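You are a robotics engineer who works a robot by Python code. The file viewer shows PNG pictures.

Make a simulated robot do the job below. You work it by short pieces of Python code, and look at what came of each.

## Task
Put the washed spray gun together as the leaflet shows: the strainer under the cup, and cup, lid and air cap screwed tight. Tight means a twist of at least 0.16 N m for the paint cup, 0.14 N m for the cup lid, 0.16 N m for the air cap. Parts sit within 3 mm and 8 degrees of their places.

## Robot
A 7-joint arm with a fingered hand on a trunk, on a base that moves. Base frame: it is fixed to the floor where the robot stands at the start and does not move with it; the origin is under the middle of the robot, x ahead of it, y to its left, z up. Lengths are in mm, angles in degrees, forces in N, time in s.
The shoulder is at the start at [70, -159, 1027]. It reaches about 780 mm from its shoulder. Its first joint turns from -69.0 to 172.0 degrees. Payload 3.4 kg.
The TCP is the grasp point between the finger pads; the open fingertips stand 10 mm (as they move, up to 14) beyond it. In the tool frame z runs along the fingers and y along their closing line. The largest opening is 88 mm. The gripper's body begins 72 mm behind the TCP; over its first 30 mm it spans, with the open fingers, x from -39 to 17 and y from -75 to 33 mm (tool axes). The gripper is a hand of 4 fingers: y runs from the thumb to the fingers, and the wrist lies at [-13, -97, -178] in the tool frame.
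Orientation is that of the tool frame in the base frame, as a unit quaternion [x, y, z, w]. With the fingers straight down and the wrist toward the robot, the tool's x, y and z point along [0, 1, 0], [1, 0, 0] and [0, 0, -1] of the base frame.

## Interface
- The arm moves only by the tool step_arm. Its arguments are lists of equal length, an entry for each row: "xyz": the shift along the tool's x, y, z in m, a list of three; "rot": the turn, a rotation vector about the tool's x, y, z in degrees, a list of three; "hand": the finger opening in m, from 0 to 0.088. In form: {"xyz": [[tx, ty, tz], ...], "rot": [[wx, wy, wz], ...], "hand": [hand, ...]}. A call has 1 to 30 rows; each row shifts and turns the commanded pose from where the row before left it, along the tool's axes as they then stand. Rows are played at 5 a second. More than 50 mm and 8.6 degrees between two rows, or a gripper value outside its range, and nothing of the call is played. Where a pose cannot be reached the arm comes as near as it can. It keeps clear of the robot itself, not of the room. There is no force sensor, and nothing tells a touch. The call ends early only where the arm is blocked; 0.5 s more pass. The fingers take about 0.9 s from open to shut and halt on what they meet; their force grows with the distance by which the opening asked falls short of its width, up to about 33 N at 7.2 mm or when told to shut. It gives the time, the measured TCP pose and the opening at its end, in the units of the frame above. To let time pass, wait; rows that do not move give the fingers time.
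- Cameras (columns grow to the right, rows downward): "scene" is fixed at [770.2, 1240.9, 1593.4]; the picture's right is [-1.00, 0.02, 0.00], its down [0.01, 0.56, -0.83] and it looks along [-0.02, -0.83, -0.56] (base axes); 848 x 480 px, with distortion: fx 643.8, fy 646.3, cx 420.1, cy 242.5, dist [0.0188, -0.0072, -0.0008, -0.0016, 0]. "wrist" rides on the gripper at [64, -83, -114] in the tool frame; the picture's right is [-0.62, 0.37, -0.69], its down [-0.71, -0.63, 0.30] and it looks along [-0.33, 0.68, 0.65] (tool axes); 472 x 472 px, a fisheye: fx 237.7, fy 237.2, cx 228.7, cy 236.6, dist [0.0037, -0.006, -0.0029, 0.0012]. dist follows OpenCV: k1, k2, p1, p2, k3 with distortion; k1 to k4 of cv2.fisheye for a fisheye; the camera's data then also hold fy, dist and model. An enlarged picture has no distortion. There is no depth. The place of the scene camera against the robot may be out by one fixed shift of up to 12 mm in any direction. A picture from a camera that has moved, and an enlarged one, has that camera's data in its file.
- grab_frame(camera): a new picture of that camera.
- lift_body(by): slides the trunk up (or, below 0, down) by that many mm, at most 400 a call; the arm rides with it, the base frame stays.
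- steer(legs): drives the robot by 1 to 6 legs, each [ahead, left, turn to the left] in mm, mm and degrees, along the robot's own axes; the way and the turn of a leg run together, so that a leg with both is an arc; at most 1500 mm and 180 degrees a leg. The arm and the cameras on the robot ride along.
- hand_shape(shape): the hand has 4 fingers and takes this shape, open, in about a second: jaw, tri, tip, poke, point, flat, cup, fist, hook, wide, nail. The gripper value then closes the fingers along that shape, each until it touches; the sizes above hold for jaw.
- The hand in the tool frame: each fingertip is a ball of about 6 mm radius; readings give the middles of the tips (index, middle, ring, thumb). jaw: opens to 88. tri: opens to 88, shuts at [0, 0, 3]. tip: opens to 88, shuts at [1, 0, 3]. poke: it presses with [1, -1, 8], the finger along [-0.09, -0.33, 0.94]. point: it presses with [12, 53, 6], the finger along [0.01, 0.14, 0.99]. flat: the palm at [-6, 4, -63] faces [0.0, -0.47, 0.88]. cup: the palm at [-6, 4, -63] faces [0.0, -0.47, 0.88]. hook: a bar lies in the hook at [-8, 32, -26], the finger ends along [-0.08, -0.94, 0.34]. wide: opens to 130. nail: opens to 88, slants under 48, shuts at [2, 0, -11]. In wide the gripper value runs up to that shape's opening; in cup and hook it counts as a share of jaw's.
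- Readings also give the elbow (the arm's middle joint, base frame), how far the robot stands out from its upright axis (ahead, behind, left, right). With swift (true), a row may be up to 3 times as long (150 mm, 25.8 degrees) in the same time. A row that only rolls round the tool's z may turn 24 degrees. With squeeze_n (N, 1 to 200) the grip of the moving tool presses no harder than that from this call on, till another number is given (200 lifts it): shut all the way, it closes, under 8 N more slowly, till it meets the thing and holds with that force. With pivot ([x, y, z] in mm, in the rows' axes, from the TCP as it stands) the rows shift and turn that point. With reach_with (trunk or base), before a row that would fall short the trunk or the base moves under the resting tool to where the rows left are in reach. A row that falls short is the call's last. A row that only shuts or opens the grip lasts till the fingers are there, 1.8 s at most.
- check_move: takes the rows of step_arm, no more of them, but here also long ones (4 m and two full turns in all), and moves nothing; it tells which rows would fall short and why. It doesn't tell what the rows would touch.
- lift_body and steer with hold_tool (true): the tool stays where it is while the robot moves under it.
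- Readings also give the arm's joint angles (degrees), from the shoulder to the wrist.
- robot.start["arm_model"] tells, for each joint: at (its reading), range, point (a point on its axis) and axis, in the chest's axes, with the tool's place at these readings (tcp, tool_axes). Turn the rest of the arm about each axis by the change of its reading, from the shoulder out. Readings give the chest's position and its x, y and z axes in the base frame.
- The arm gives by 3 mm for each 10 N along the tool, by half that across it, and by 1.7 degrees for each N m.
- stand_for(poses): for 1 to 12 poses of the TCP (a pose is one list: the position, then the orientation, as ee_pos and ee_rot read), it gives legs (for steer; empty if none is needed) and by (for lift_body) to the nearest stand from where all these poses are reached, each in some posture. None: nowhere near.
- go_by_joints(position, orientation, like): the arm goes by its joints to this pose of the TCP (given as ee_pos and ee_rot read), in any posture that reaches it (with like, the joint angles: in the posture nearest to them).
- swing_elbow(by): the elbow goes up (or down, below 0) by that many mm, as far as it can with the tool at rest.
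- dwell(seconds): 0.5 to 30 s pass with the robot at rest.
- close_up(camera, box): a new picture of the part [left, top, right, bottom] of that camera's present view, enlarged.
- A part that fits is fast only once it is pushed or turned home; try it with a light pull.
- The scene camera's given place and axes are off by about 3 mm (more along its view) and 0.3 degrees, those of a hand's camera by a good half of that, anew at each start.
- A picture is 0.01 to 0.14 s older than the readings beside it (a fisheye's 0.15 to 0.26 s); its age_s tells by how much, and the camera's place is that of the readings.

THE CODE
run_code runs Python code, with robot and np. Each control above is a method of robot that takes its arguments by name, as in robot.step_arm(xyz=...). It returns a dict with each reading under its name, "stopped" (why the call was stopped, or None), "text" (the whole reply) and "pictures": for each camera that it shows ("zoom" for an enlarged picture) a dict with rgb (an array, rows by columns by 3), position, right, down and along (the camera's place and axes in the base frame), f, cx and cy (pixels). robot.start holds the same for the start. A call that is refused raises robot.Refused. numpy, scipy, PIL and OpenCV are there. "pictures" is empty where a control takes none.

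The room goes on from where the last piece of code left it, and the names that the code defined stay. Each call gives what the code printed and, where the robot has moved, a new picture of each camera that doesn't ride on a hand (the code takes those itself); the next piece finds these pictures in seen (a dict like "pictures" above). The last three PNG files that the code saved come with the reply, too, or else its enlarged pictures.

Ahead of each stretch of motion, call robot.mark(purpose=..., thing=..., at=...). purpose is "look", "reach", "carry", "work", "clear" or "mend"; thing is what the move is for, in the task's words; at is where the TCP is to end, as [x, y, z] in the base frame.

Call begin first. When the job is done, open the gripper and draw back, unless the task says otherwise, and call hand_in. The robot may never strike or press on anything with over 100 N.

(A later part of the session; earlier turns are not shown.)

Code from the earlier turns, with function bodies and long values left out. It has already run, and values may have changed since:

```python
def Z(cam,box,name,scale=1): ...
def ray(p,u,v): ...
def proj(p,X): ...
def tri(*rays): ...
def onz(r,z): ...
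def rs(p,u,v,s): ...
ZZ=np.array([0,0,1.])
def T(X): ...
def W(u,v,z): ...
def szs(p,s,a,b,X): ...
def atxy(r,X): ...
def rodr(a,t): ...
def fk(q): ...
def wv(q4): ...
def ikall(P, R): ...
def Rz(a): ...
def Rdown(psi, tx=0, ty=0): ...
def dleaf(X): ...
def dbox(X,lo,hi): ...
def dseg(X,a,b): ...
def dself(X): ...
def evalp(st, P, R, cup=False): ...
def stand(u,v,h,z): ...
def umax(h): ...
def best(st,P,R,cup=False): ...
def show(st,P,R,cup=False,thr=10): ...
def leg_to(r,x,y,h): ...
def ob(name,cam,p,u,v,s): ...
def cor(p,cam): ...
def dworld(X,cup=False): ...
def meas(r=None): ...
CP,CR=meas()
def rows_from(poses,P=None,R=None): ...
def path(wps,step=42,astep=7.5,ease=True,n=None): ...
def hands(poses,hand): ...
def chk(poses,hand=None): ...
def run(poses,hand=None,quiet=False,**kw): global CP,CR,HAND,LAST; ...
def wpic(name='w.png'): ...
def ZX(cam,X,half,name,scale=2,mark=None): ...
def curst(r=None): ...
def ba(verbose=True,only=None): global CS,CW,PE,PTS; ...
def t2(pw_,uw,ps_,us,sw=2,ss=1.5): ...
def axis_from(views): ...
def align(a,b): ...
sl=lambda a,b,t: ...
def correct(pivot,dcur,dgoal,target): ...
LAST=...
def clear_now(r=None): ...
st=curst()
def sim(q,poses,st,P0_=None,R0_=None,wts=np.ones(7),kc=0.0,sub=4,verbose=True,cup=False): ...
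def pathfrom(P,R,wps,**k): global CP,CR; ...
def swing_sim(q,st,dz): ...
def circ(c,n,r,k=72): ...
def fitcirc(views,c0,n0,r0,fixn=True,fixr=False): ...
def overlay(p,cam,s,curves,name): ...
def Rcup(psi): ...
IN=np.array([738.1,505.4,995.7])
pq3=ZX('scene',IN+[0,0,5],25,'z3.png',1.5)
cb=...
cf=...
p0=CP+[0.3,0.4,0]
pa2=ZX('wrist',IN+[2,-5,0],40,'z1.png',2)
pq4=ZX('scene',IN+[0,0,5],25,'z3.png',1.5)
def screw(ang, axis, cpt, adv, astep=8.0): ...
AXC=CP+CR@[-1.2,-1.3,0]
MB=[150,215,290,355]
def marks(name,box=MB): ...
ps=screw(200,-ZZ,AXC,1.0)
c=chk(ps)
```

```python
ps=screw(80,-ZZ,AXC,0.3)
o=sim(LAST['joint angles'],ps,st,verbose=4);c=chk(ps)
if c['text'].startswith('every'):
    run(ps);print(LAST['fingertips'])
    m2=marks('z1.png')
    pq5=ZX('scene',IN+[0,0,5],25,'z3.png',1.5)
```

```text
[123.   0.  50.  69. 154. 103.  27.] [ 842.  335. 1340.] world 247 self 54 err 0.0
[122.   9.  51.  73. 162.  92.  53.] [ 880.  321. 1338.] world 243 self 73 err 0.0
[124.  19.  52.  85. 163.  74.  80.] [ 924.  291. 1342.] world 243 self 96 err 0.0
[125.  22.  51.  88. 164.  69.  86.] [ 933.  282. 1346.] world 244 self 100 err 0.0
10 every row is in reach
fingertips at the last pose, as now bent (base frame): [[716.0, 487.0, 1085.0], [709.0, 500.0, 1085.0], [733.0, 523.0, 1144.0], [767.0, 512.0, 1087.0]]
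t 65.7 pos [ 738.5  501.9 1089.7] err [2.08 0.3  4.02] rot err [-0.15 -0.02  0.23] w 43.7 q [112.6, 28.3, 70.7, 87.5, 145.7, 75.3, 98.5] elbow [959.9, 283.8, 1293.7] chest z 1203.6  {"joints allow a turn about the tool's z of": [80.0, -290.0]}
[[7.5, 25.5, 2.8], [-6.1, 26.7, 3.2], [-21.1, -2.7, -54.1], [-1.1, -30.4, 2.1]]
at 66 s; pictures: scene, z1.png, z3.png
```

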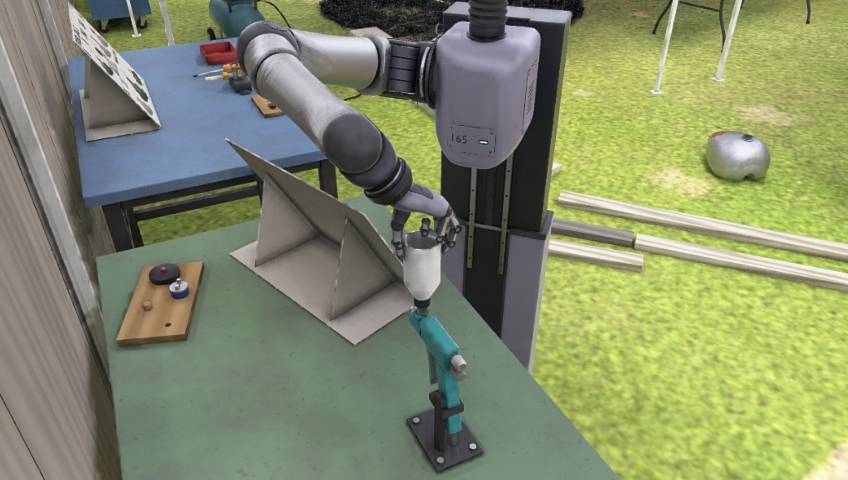

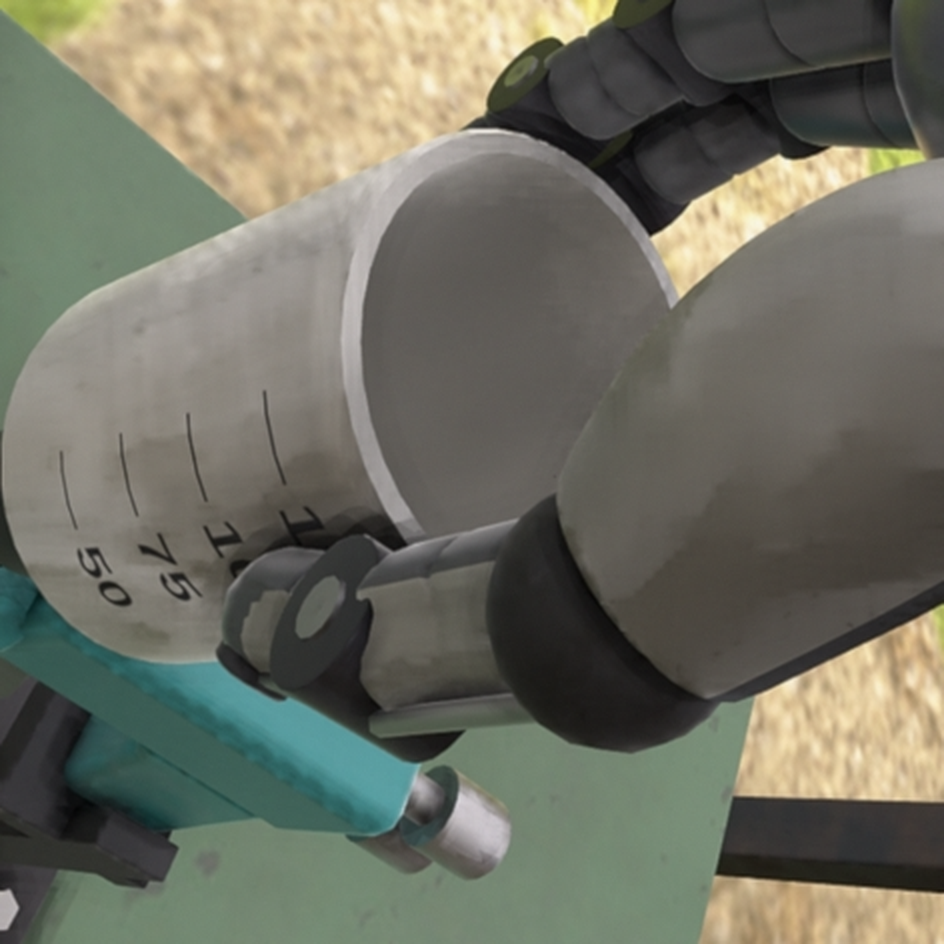

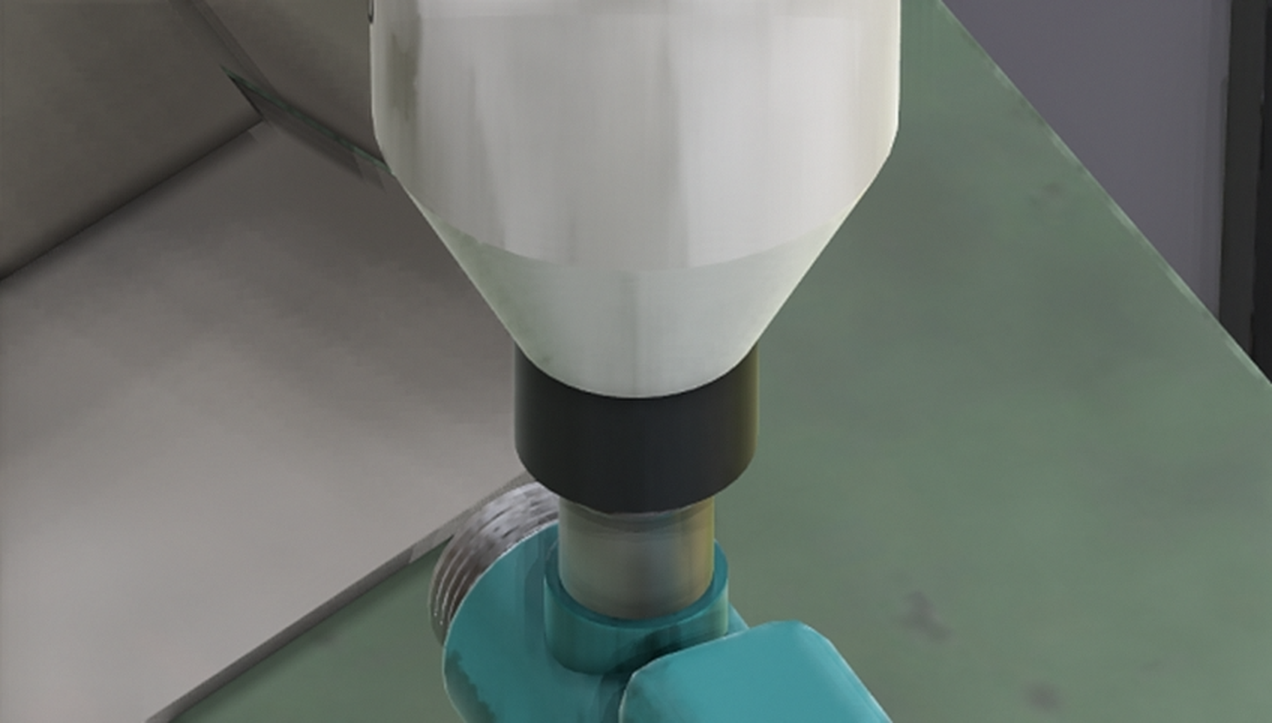

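```python
ps=screw(30,-ZZ,AXC,0.1,astep=6)
c=chk(ps)
if c['text'].startswith('every'):
    run(ps);print(LAST['fingertips'])
    m3=marks('z1.png')
    pq5=ZX('scene',IN+[0,0,5],25,'z3.png',1.5)
```

```text
5 every row is in reach
fingertips at the last pose, as now bent (base frame): [[710.0, 500.0, 1085.0], [712.0, 515.0, 1085.0], [743.0, 523.0, 1144.0], [768.0, 497.0, 1087.0]]
t 67.2 pos [ 737.4  502.8 1089.5] err [1.63 0.56 3.92] rot err [-0.2   0.21  0.14] w 43.7 q [120.9, 35.2, 63.1, 101.1, 142.1, 53.6, 126.2] elbow [983.4, 249.8, 1318.3] chest z 1203.5  {"joints allow a turn about the tool's z of": [50.0, -320.0]}
[[6.8, 26.0, 3.5], [-6.1, 26.7, 3.2], [-21.1, -2.7, -54.1], [0.3, -30.8, 2.0]]
at 67 s; pictures: scene, z1.png, z3.png
```

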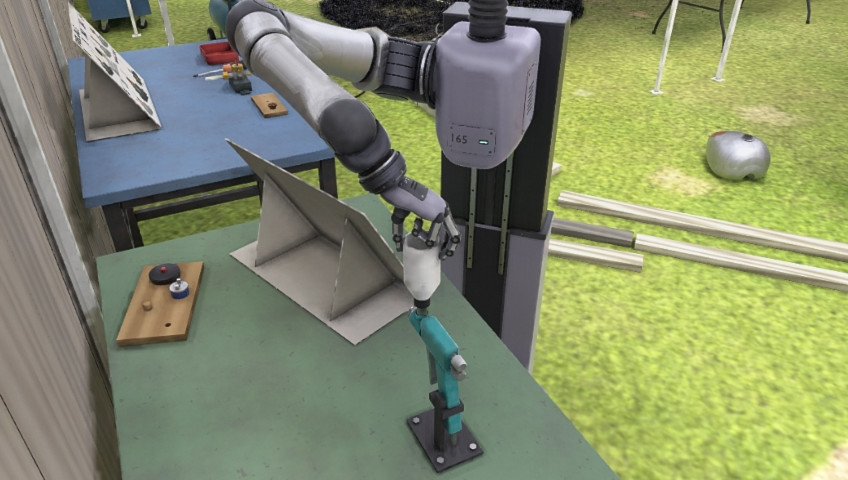

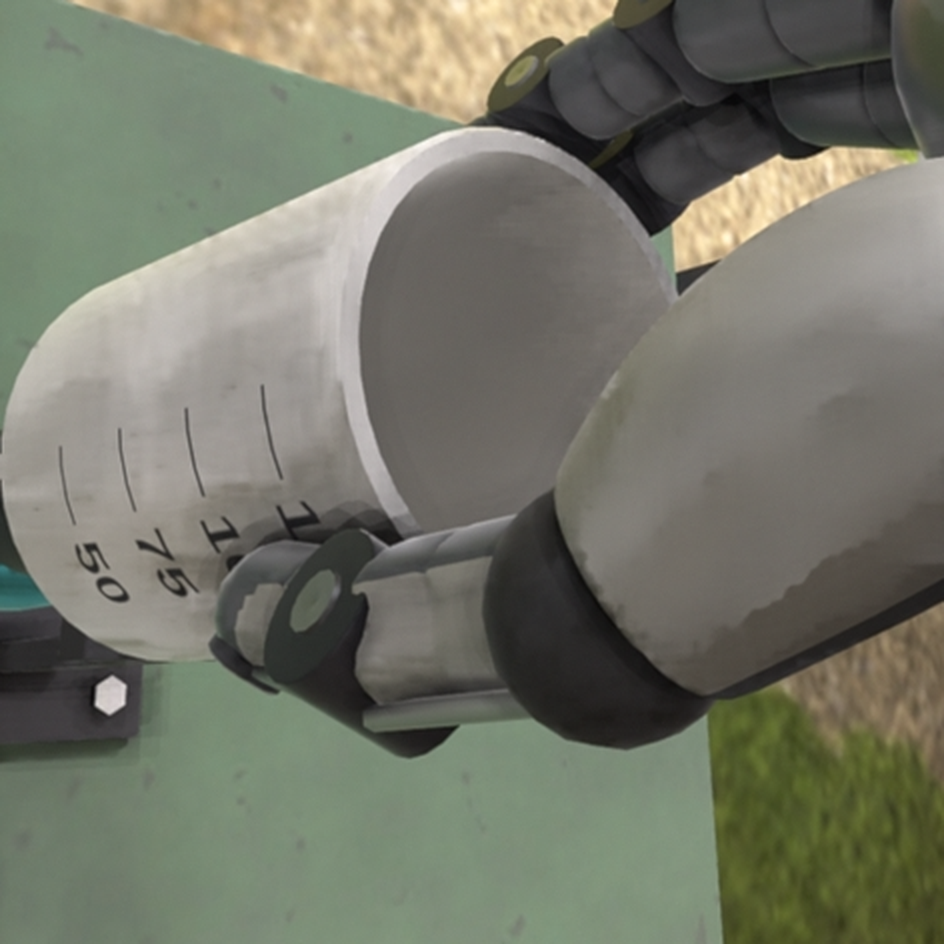

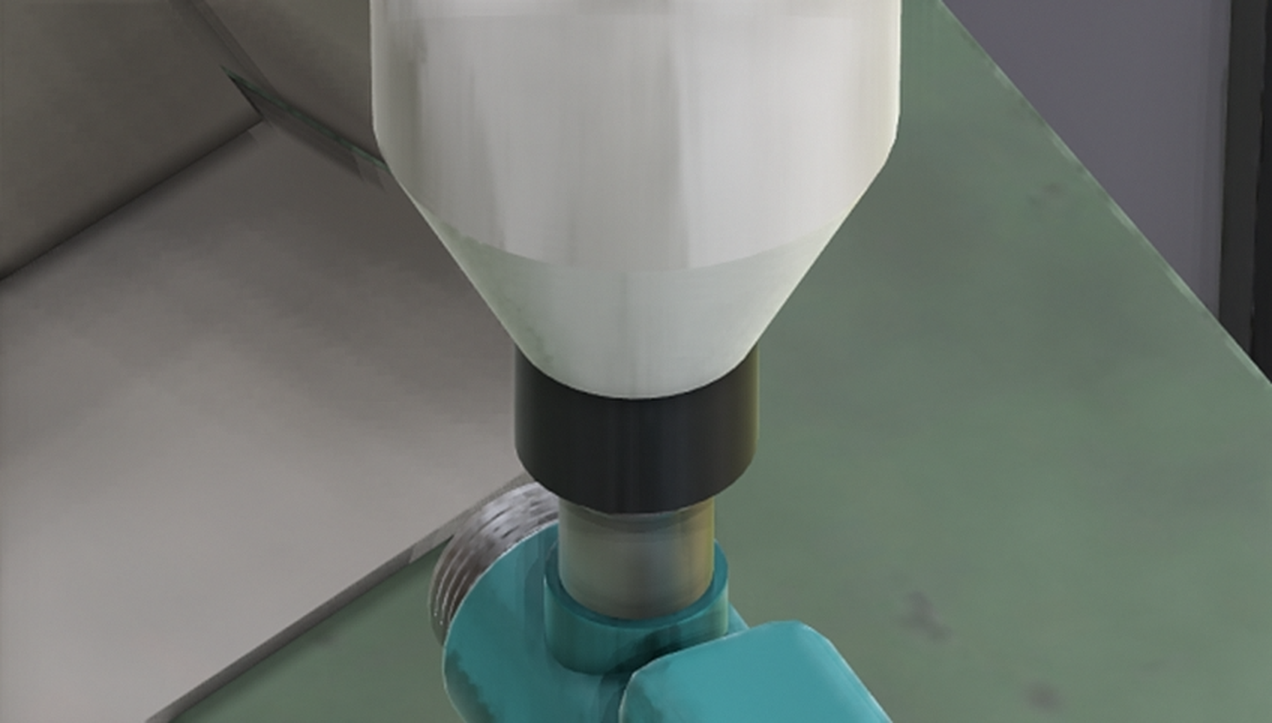

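```python
ps=screw(38,-ZZ,AXC,0.15,astep=6.5)
c=chk(ps)
if c['text'].startswith('every'):
    run(ps);print(LAST['fingertips'])
    m4=marks('z1.png')
    pq5=ZX('scene',IN+[0,0,5],25,'z3.png',1.5)
```

```text
6 every row is in reach
fingertips at the last pose, as now bent (base frame): [[715.0, 519.0, 1085.0], [725.0, 529.0, 1085.0], [754.0, 516.0, 1144.0], [757.0, 480.0, 1087.0]]
t 69.0 pos [ 736.6  505.8 1089.2] err [1.07 2.43 3.77] rot err [ 0.06 -0.   -0.12] w 43.8 q [144.1, 28.0, 40.8, 116.2, 135.0, 24.9, 171.1] elbow [939.8, 213.2, 1398.3] chest z 1204.5  {"joints allow a turn about the tool's z of": [20.0, -360.0]}
[[8.1, 26.9, 3.6], [-6.6, 27.7, 4.1], [-21.1, -2.7, -54.1], [1.1, -31.3, 3.7]]
at 69 s; pictures: scene, z1.png, z3.png
```

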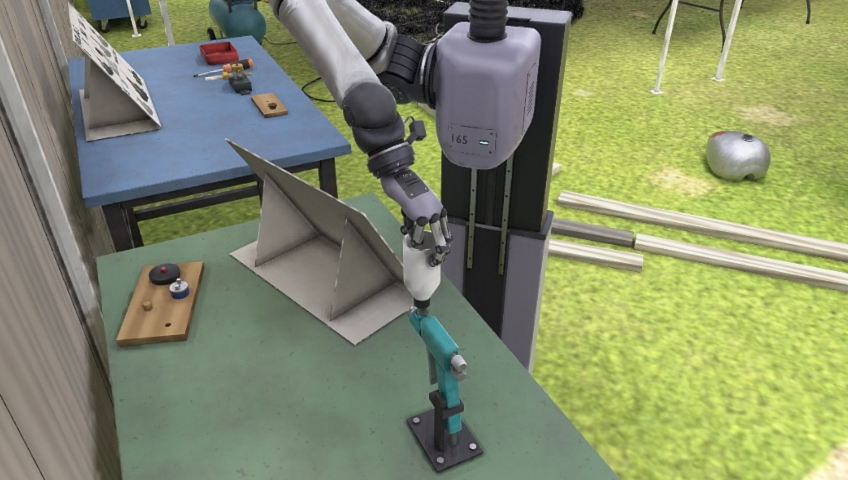

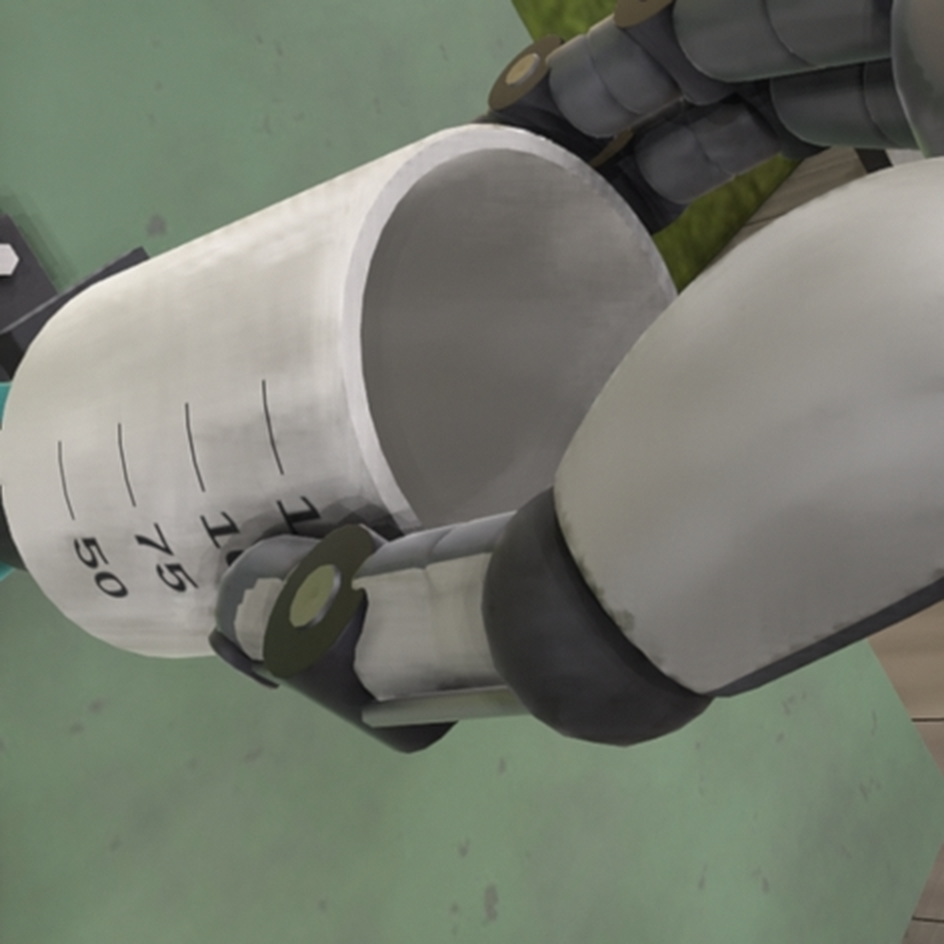

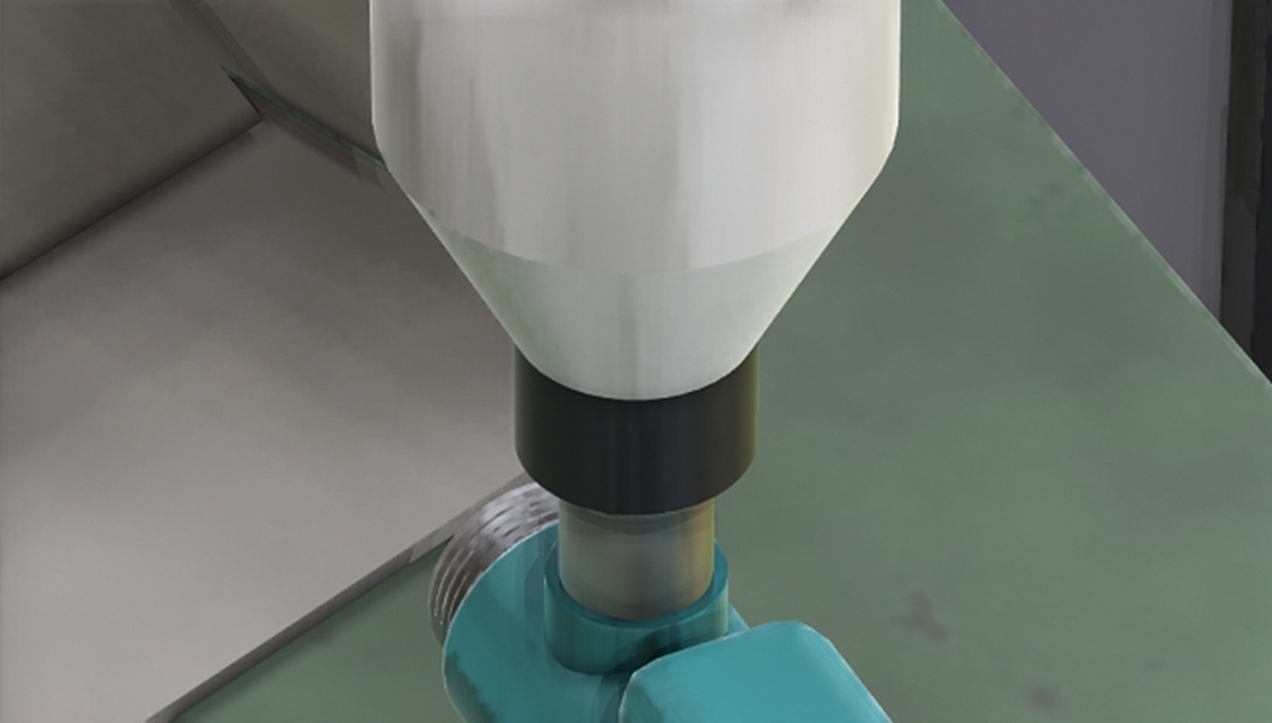

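```python
def psi_of(R): return np.degrees(np.arctan2(R[1,1],R[0,1]))
print(psi_of(CR),AXC)
AXC=np.array([736.7,504.0,0])   # cup axis in the commanded frame
zc=CP[2]+1.5
psi=psi_of(CR);Pm=np.array([AXC[0],AXC[1],zc])
ps=[(CP+[0,0,1],CR),(Pm,Rdown(psi))]
steps=[8]+[16]*16+[10,6]
for a in np.cumsum(steps): ps.append((Pm,Rdown(psi+a)))
Rf=ps[-1][1];ps.append((Pm+Rf@[0,1.3,0],Rf));print(psi_of(Rf))
o=sim(LAST['joint angles'],ps,st,verbose=4)
hs=[0.076]*(len(ps)-3)+[0.070,0.064,0.064]
c=chk(ps,hs)
if c['text'].startswith('every'):
    run([(CP,CR)],0.076,quiet=True)
    run(ps,hs);print(LAST['fingertips'])
    run([(CP,CR)],0.0,squeeze_n=12);print(LAST['fingertips'])
    m5=marks('z1.png')
    pq5=ZX('scene',IN+[0,0,55],60,'z3.png',1.5)
```

```text
129.995970046271 [ 737.29  503.14 1087.01]
49.99597004627099
[144.  27.  40. 117. 135.  24. 171.] [ 938.  215. 1400.] world 247 self 115 err 0.0
[114.  37.  70. 100. 137.  57. 127.] [ 990.  252. 1296.] world 220 self 129 err 0.0
[104.  17.  79.  72. 140. 101.  72.] [ 919.  329. 1268.] world 205 self 88 err 0.0
[113.   2.  68.  71. 128. 115.  14.] [ 850.  348. 1307.] world 231 self 57 err 0.0
[110.  10.  81.  98.  90. 115. -31.] [ 890.  337. 1295.] world 221 self 75 err 0.0
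[ 95.  25.  97. 119.  62. 109. -75.] [ 954.  311. 1230.] world 179 self 105 err 0.0
[ 94.  25.  97. 118.  62. 109. -75.] [ 954.  311. 1230.] world 179 self 106 err 0.0
22 every row is in reach
fingertips at the last pose, as now bent (base frame): [[751.0, 532.0, 1087.0], [763.0, 523.0, 1086.0], [753.0, 490.0, 1145.0], [719.0, 483.0, 1087.0]]
t 70.3 pos [ 738.6  503.3 1088.5] err [ 3.07 -0.07  3.07] rot err [-0.11 -0.19 -0.12] w 76.7 q [144.1, 27.9, 40.6, 116.3, 135.0, 24.9, 171.1] elbow [937.8, 213.3, 1398.5] chest z 1204.5  {"joints allow a turn about the tool's z of": [20.0, -360.0]}
t 75.3 pos [ 739.8  505.9 1090.4] err [2.26 0.9  3.47] rot err [-0.04 -0.11 -0.13] w 64.3 q [136.7, 16.7, 59.0, 118.1, 88.4, 72.0, -66.3] elbow [892.8, 259.0, 1393.9] chest z 1204.5  {"joints allow a turn about the tool's z of": [300.0, -80.0]}
[[7.4, 37.3, 3.7], [-7.0, 37.3, 4.1], [-20.7, -6.0, -46.5], [0.3, -36.3, 3.0]]
t 76.8 pos [ 740.6  505.4 1089.5] err [3.06 0.4  2.57] rot err [ 0.03 -0.25 -0.13] w 46.9 q [136.7, 16.8, 59.0, 118.1, 88.5, 72.0, -66.3] elbow [896.1, 266.6, 1395.3] chest z 1203.8  {"joints allow a turn about the tool's z of": [300.0, -80.0]}
[[6.5, 27.9, 2.7], [-7.1, 28.7, 3.4], [-21.0, -6.1, -48.0], [0.1, -31.6, 3.3]]
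at 77 s; pictures: scene, z1.png, z3.png
```

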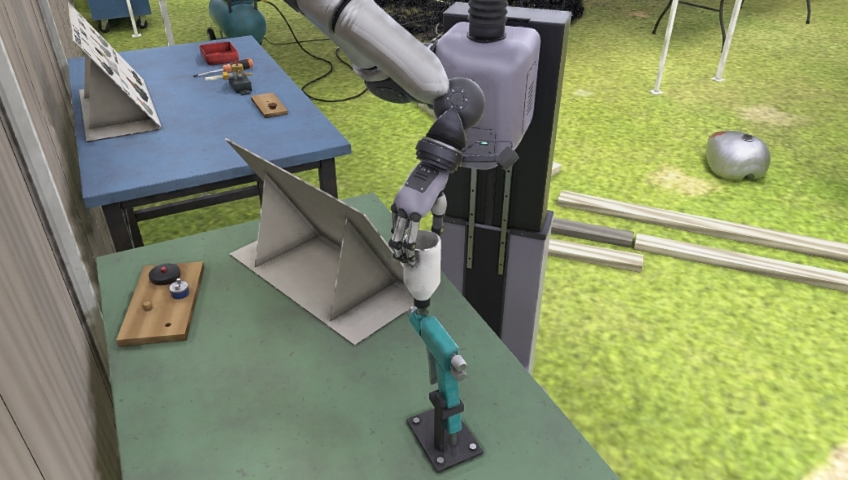

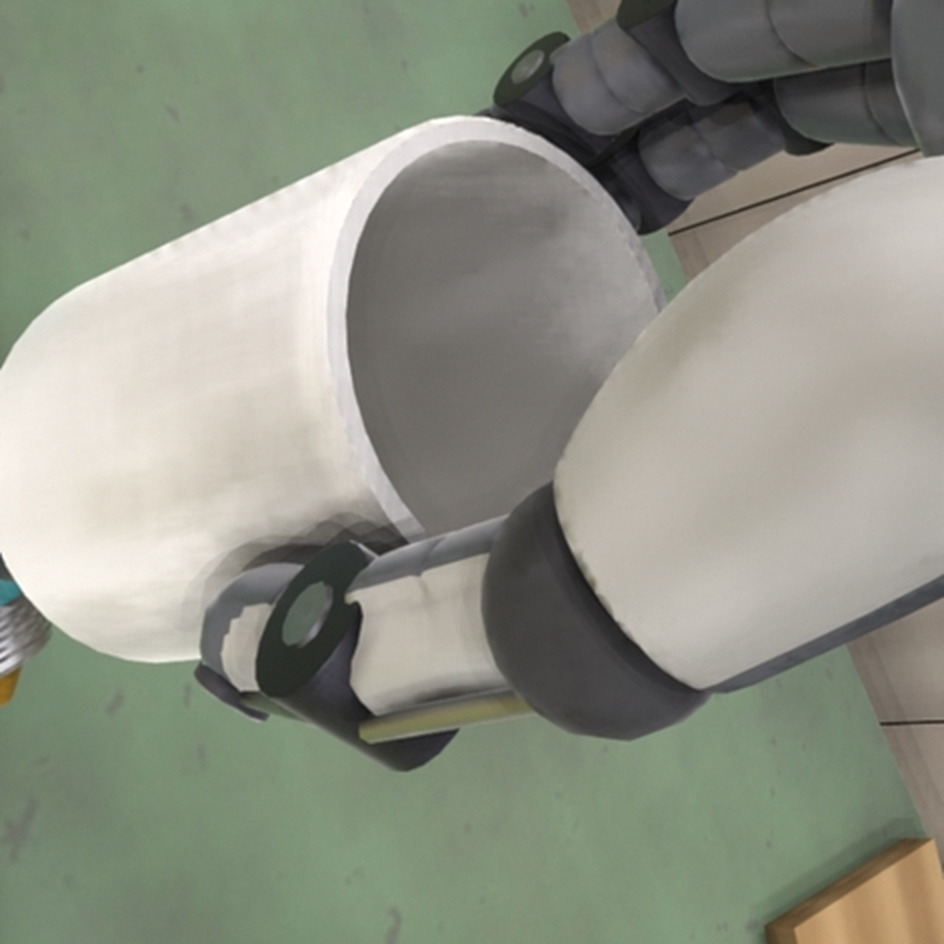

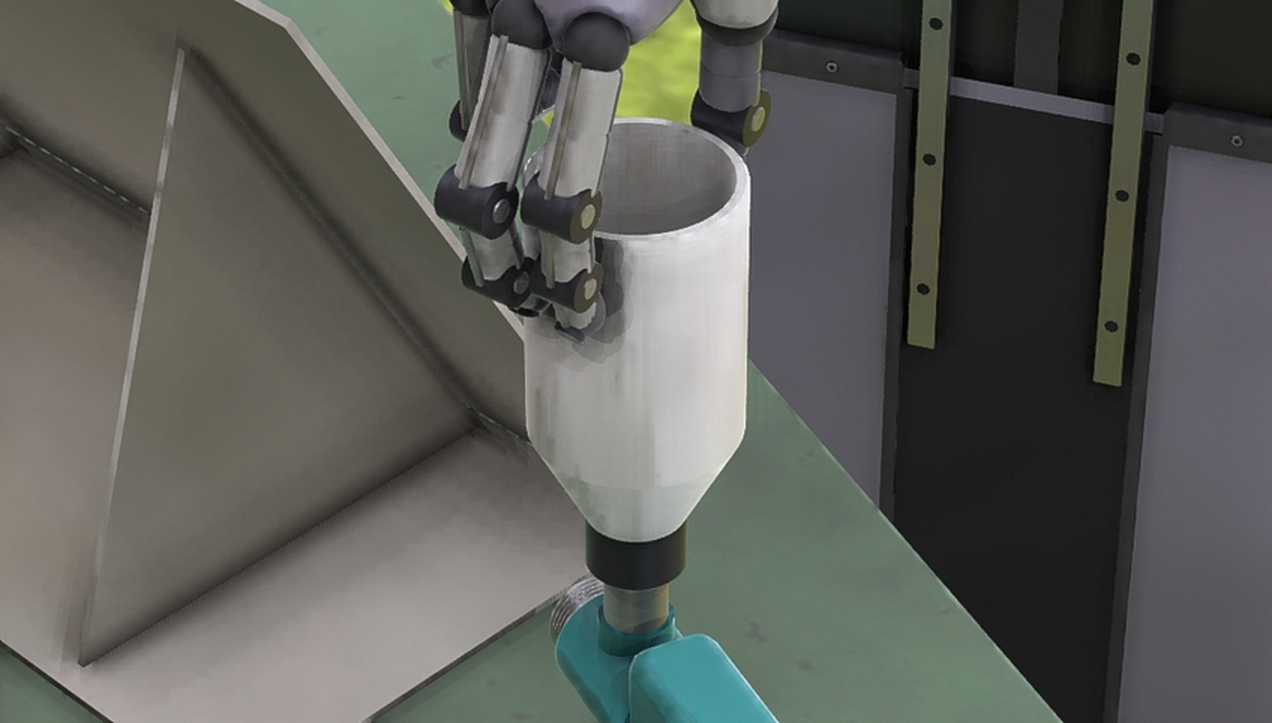

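```python
def neckz():
    p=ZX('scene',IN+[0,0,5],25,'z3.png',1.5);g=p['rgb'].astype(float).mean(2)
    col=g[:,405:445].mean(1);seg=col[235:300];hi=seg[:8].mean();lo=seg[-15:].mean()
    return 235+((seg-lo)/(hi-lo)).clip(0,1).sum(),p
def edge_of(p):
    g=p['rgb'].astype(float).mean(2);col=g[:,410:440].mean(1);k=235+np.diff(col[235:300]).argmin();seg=col[k-4:k+6];hi=seg[:2].mean();lo=seg[-2:].mean()
    return k-4+((seg-lo)/(hi-lo)).sum()
_,pn0=neckz();print('edge',edge_of(pq4),edge_of(pn0))
AXC=CP+CR@[0,-1.5,0]
ps=screw(60,-ZZ,AXC,0.6,astep=7.5)
c=chk(ps)
if c['text'].startswith('every'):
    run(ps);print(LAST['fingertips'])
    m6=marks('z1.png');_,pn1=neckz();print('edge',edge_of(pn1))
```

```text
edge 258.6636511860306 266.16889995233305
8 every row is in reach
fingertips at the last pose, as now bent (base frame): [[769.0, 506.0, 1086.0], [766.0, 493.0, 1086.0], [730.0, 485.0, 1137.0], [708.0, 510.0, 1086.0]]
t 78.9 pos [ 740.6  504.6 1089.9] err [2.55 1.01 3.57] rot err [-0.09 -0.07  0.03] w 44.6 q [132.0, -0.2, 56.6, 92.7, 117.2, 96.0, -29.3] elbow [825.0, 310.8, 1378.7] chest z 1203.8  {"joints allow a turn about the tool's z of": [240.0, -140.0]}
[[8.3, 26.9, 2.6], [-6.9, 27.2, 2.5], [-20.8, -4.3, -55.5], [-0.3, -30.8, 3.5]]
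edge 267.49874700079977
at 79 s; pictures: scene, z1.png, z3.png
```

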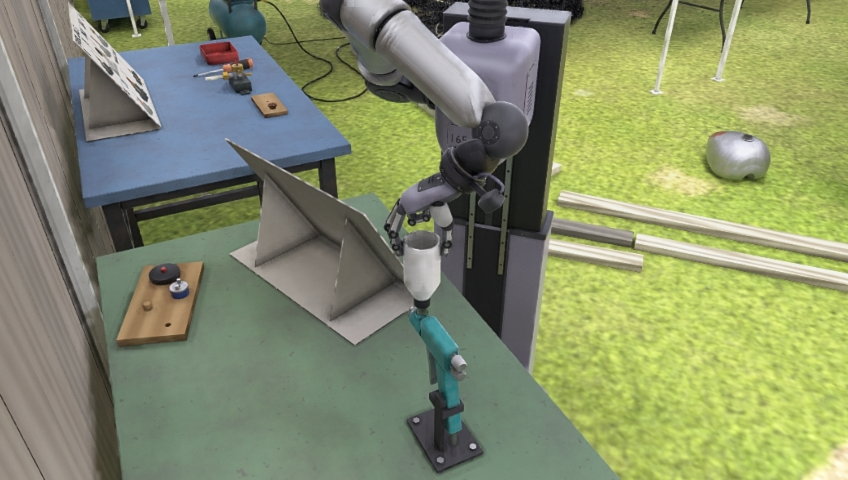

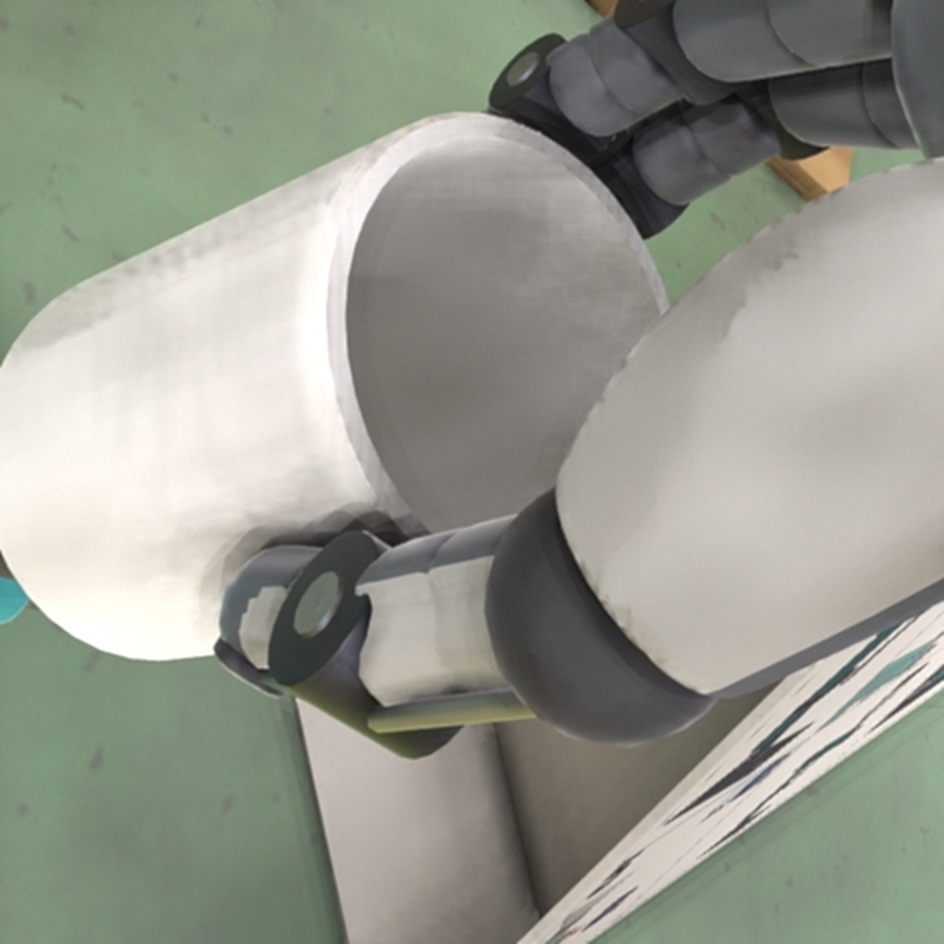

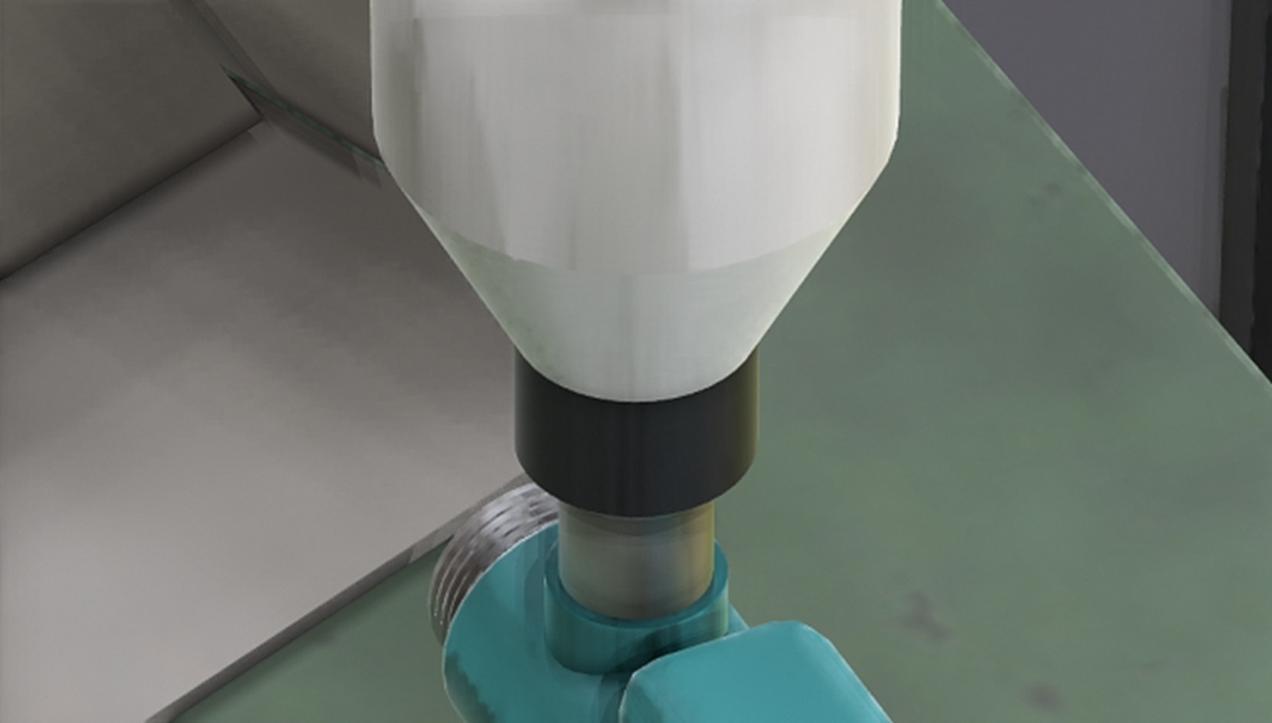

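```python
ps=screw(80,-ZZ,AXC,0.35,astep=8)
c=chk(ps)
if c['text'].startswith('every'):
    run(ps);print(LAST['fingertips'])
    m7=marks('z1.png');_,pn2=neckz();print('edge',edge_of(pn2))
```

```text
10 every row is in reach
fingertips at the last pose, as now bent (base frame): [[747.0, 476.0, 1086.0], [732.0, 476.0, 1086.0], [717.0, 507.0, 1144.0], [739.0, 534.0, 1086.0]]
t 81.4 pos [ 737.9  503.4 1090.5] err [1.33 1.05 4.52] rot err [-0.23 -0.11  0.  ] w 43.7 q [123.5, -2.2, 46.7, 66.7, 156.7, 105.3, 24.7] elbow [828.9, 335.2, 1341.2] chest z 1203.1  {"joints allow a turn about the tool's z of": [160.0, -220.0]}
[[8.3, 26.9, 2.6], [-6.9, 27.2, 2.5], [-20.8, -4.3, -55.5], [-0.3, -30.8, 3.5]]
edge 269.23221646760385
at 81 s; pictures: scene, z1.png, z3.png
```

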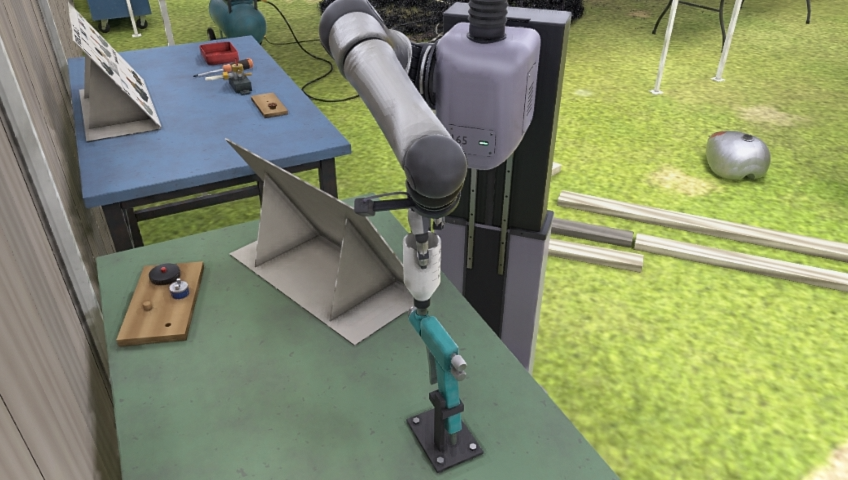

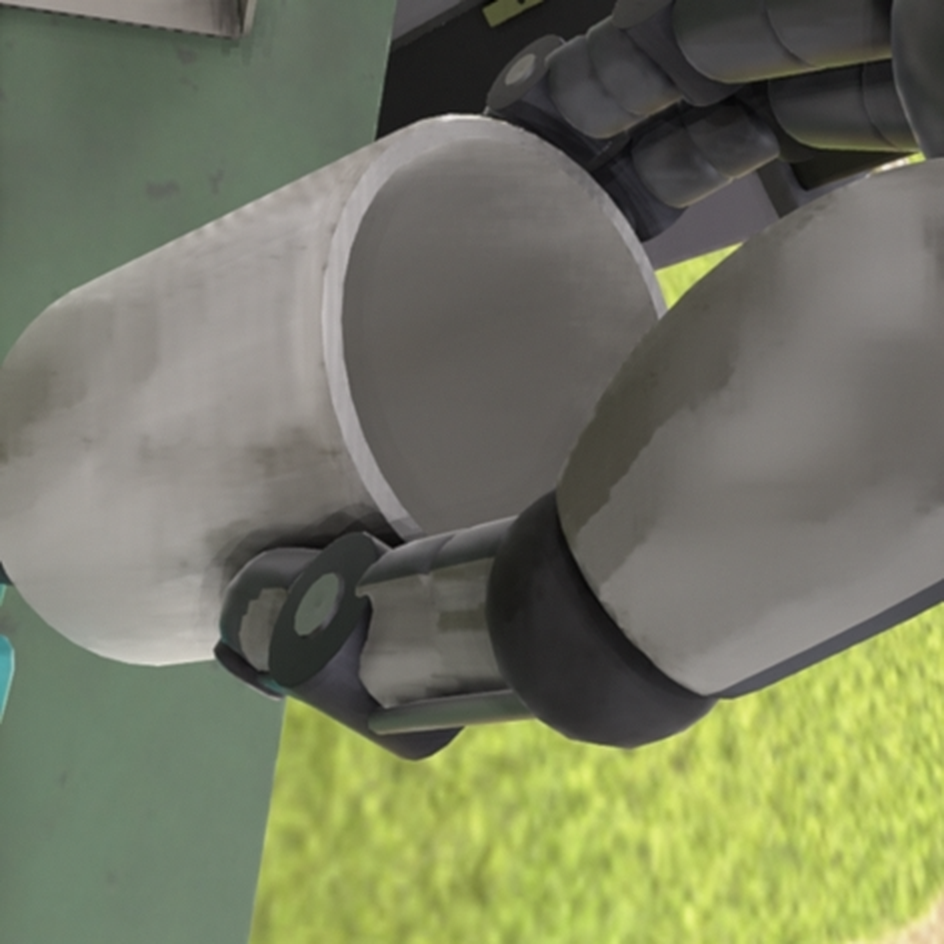

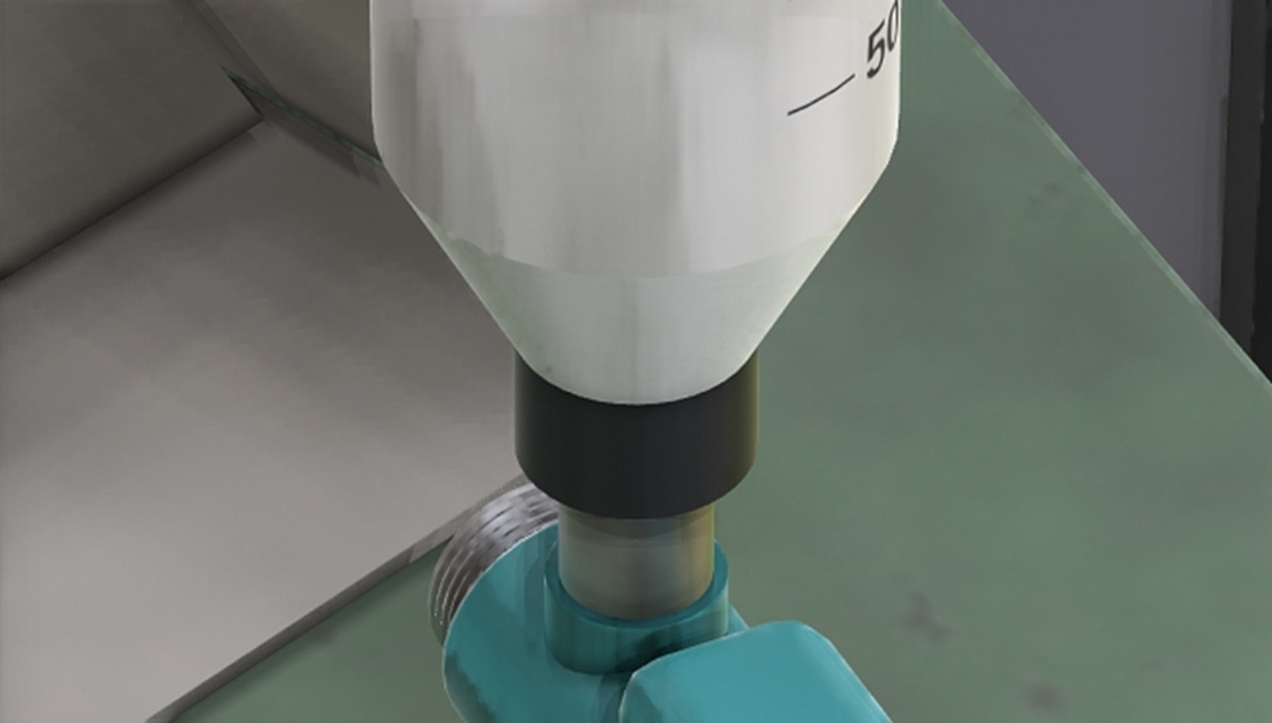

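```python
ps=screw(70,-ZZ,AXC,0.2,astep=8)
c=chk(ps)
if c['text'].startswith('every'):
    run(ps);print(LAST['fingertips'])
    _,pn3=neckz();print('edge',edge_of(pn3))
```

```text
9 every row is in reach
fingertips at the last pose, as now bent (base frame): [[715.0, 487.0, 1086.0], [709.0, 501.0, 1086.0], [734.0, 525.0, 1144.0], [766.0, 515.0, 1086.0]]
t 83.8 pos [ 736.3  504.6 1089.3] err [1.14 1.27 3.52] rot err [-0.35  0.1  -0.21] w 43.9 q [111.7, 27.1, 70.9, 85.2, 147.1, 77.3, 96.4] elbow [955.6, 291.8, 1289.4] chest z 1201.9  {"joints allow a turn about the tool's z of": [90.0, -290.0]}
[[8.3, 26.9, 2.6], [-7.2, 26.2, 2.9], [-20.8, -4.3, -55.5], [-1.0, -31.9, 3.0]]
edge 270.6640065591692
at 84 s; pictures: scene, z3.png
```

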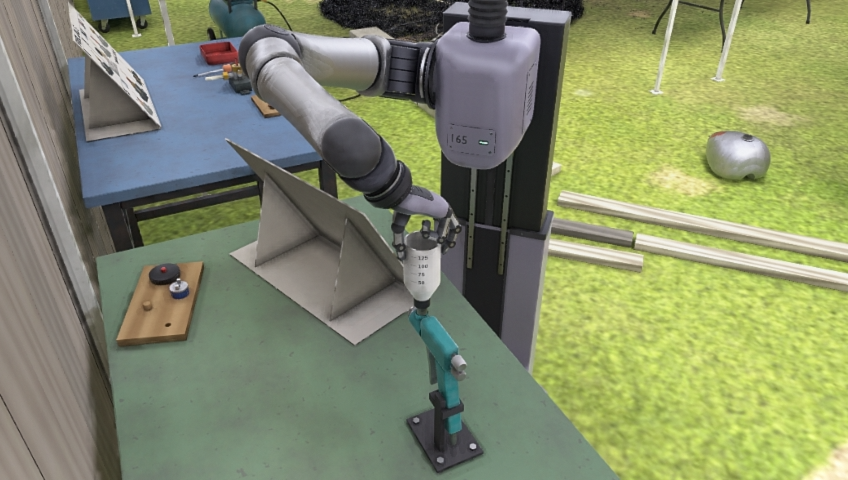

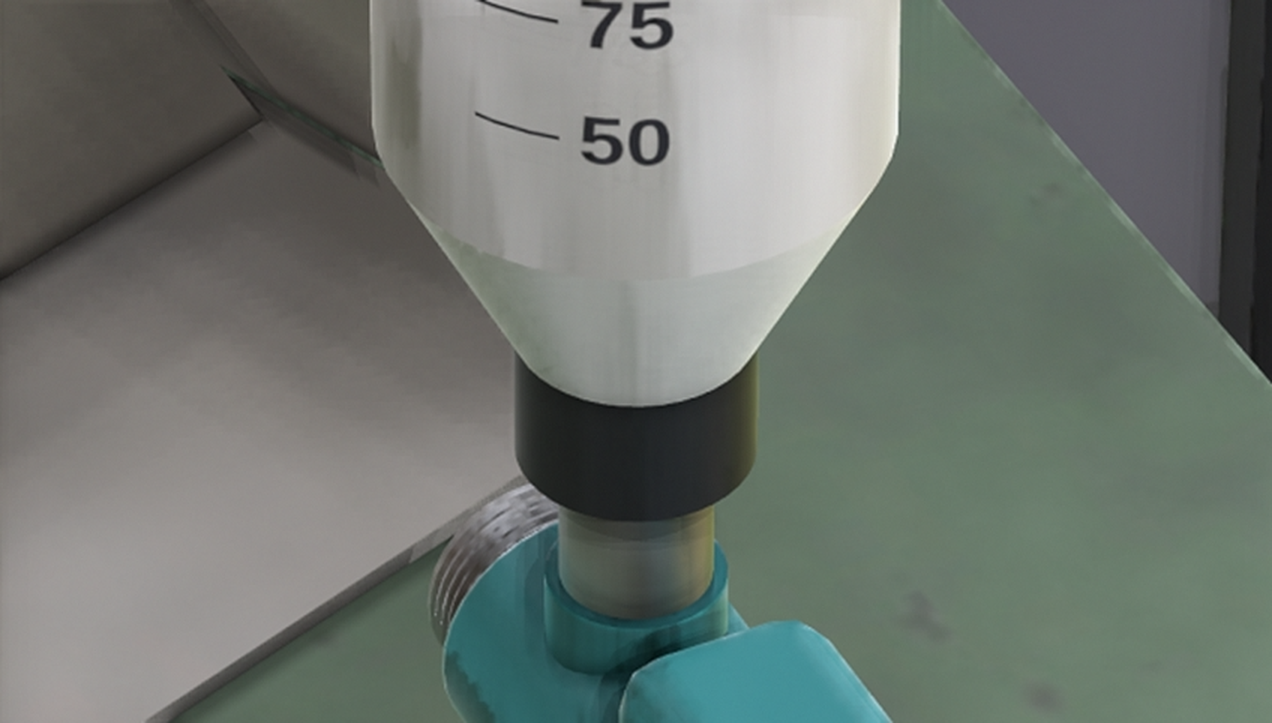

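```python
ps=screw(62,-ZZ,AXC,0.25,astep=8)
c=chk(ps)
if c['text'].startswith('every'):
    run(ps);print(LAST['fingertips'])
    _,pn4=neckz();print('edge',edge_of(pn4))
```

```text
8 every row is in reach
fingertips at the last pose, as now bent (base frame): [[712.0, 518.0, 1086.0], [723.0, 528.0, 1086.0], [754.0, 518.0, 1144.0], [761.0, 484.0, 1086.0]]
t 85.8 pos [ 737.2  506.4 1090. ] err [1.74 1.55 4.47] rot err [-0.2   0.16  0.16] w 43.9 q [135.4, 34.4, 49.0, 113.3, 132.8, 31.9, 162.0] elbow [968.5, 219.7, 1364.5] chest z 1202.3  {"joints allow a turn about the tool's z of": [20.0, -350.0]}
[[7.5, 27.0, 3.0], [-7.2, 26.2, 2.9], [-20.8, -4.3, -55.5], [-1.0, -31.9, 3.0]]
edge 271.9872226677359
at 86 s; pictures: scene, z3.png
```

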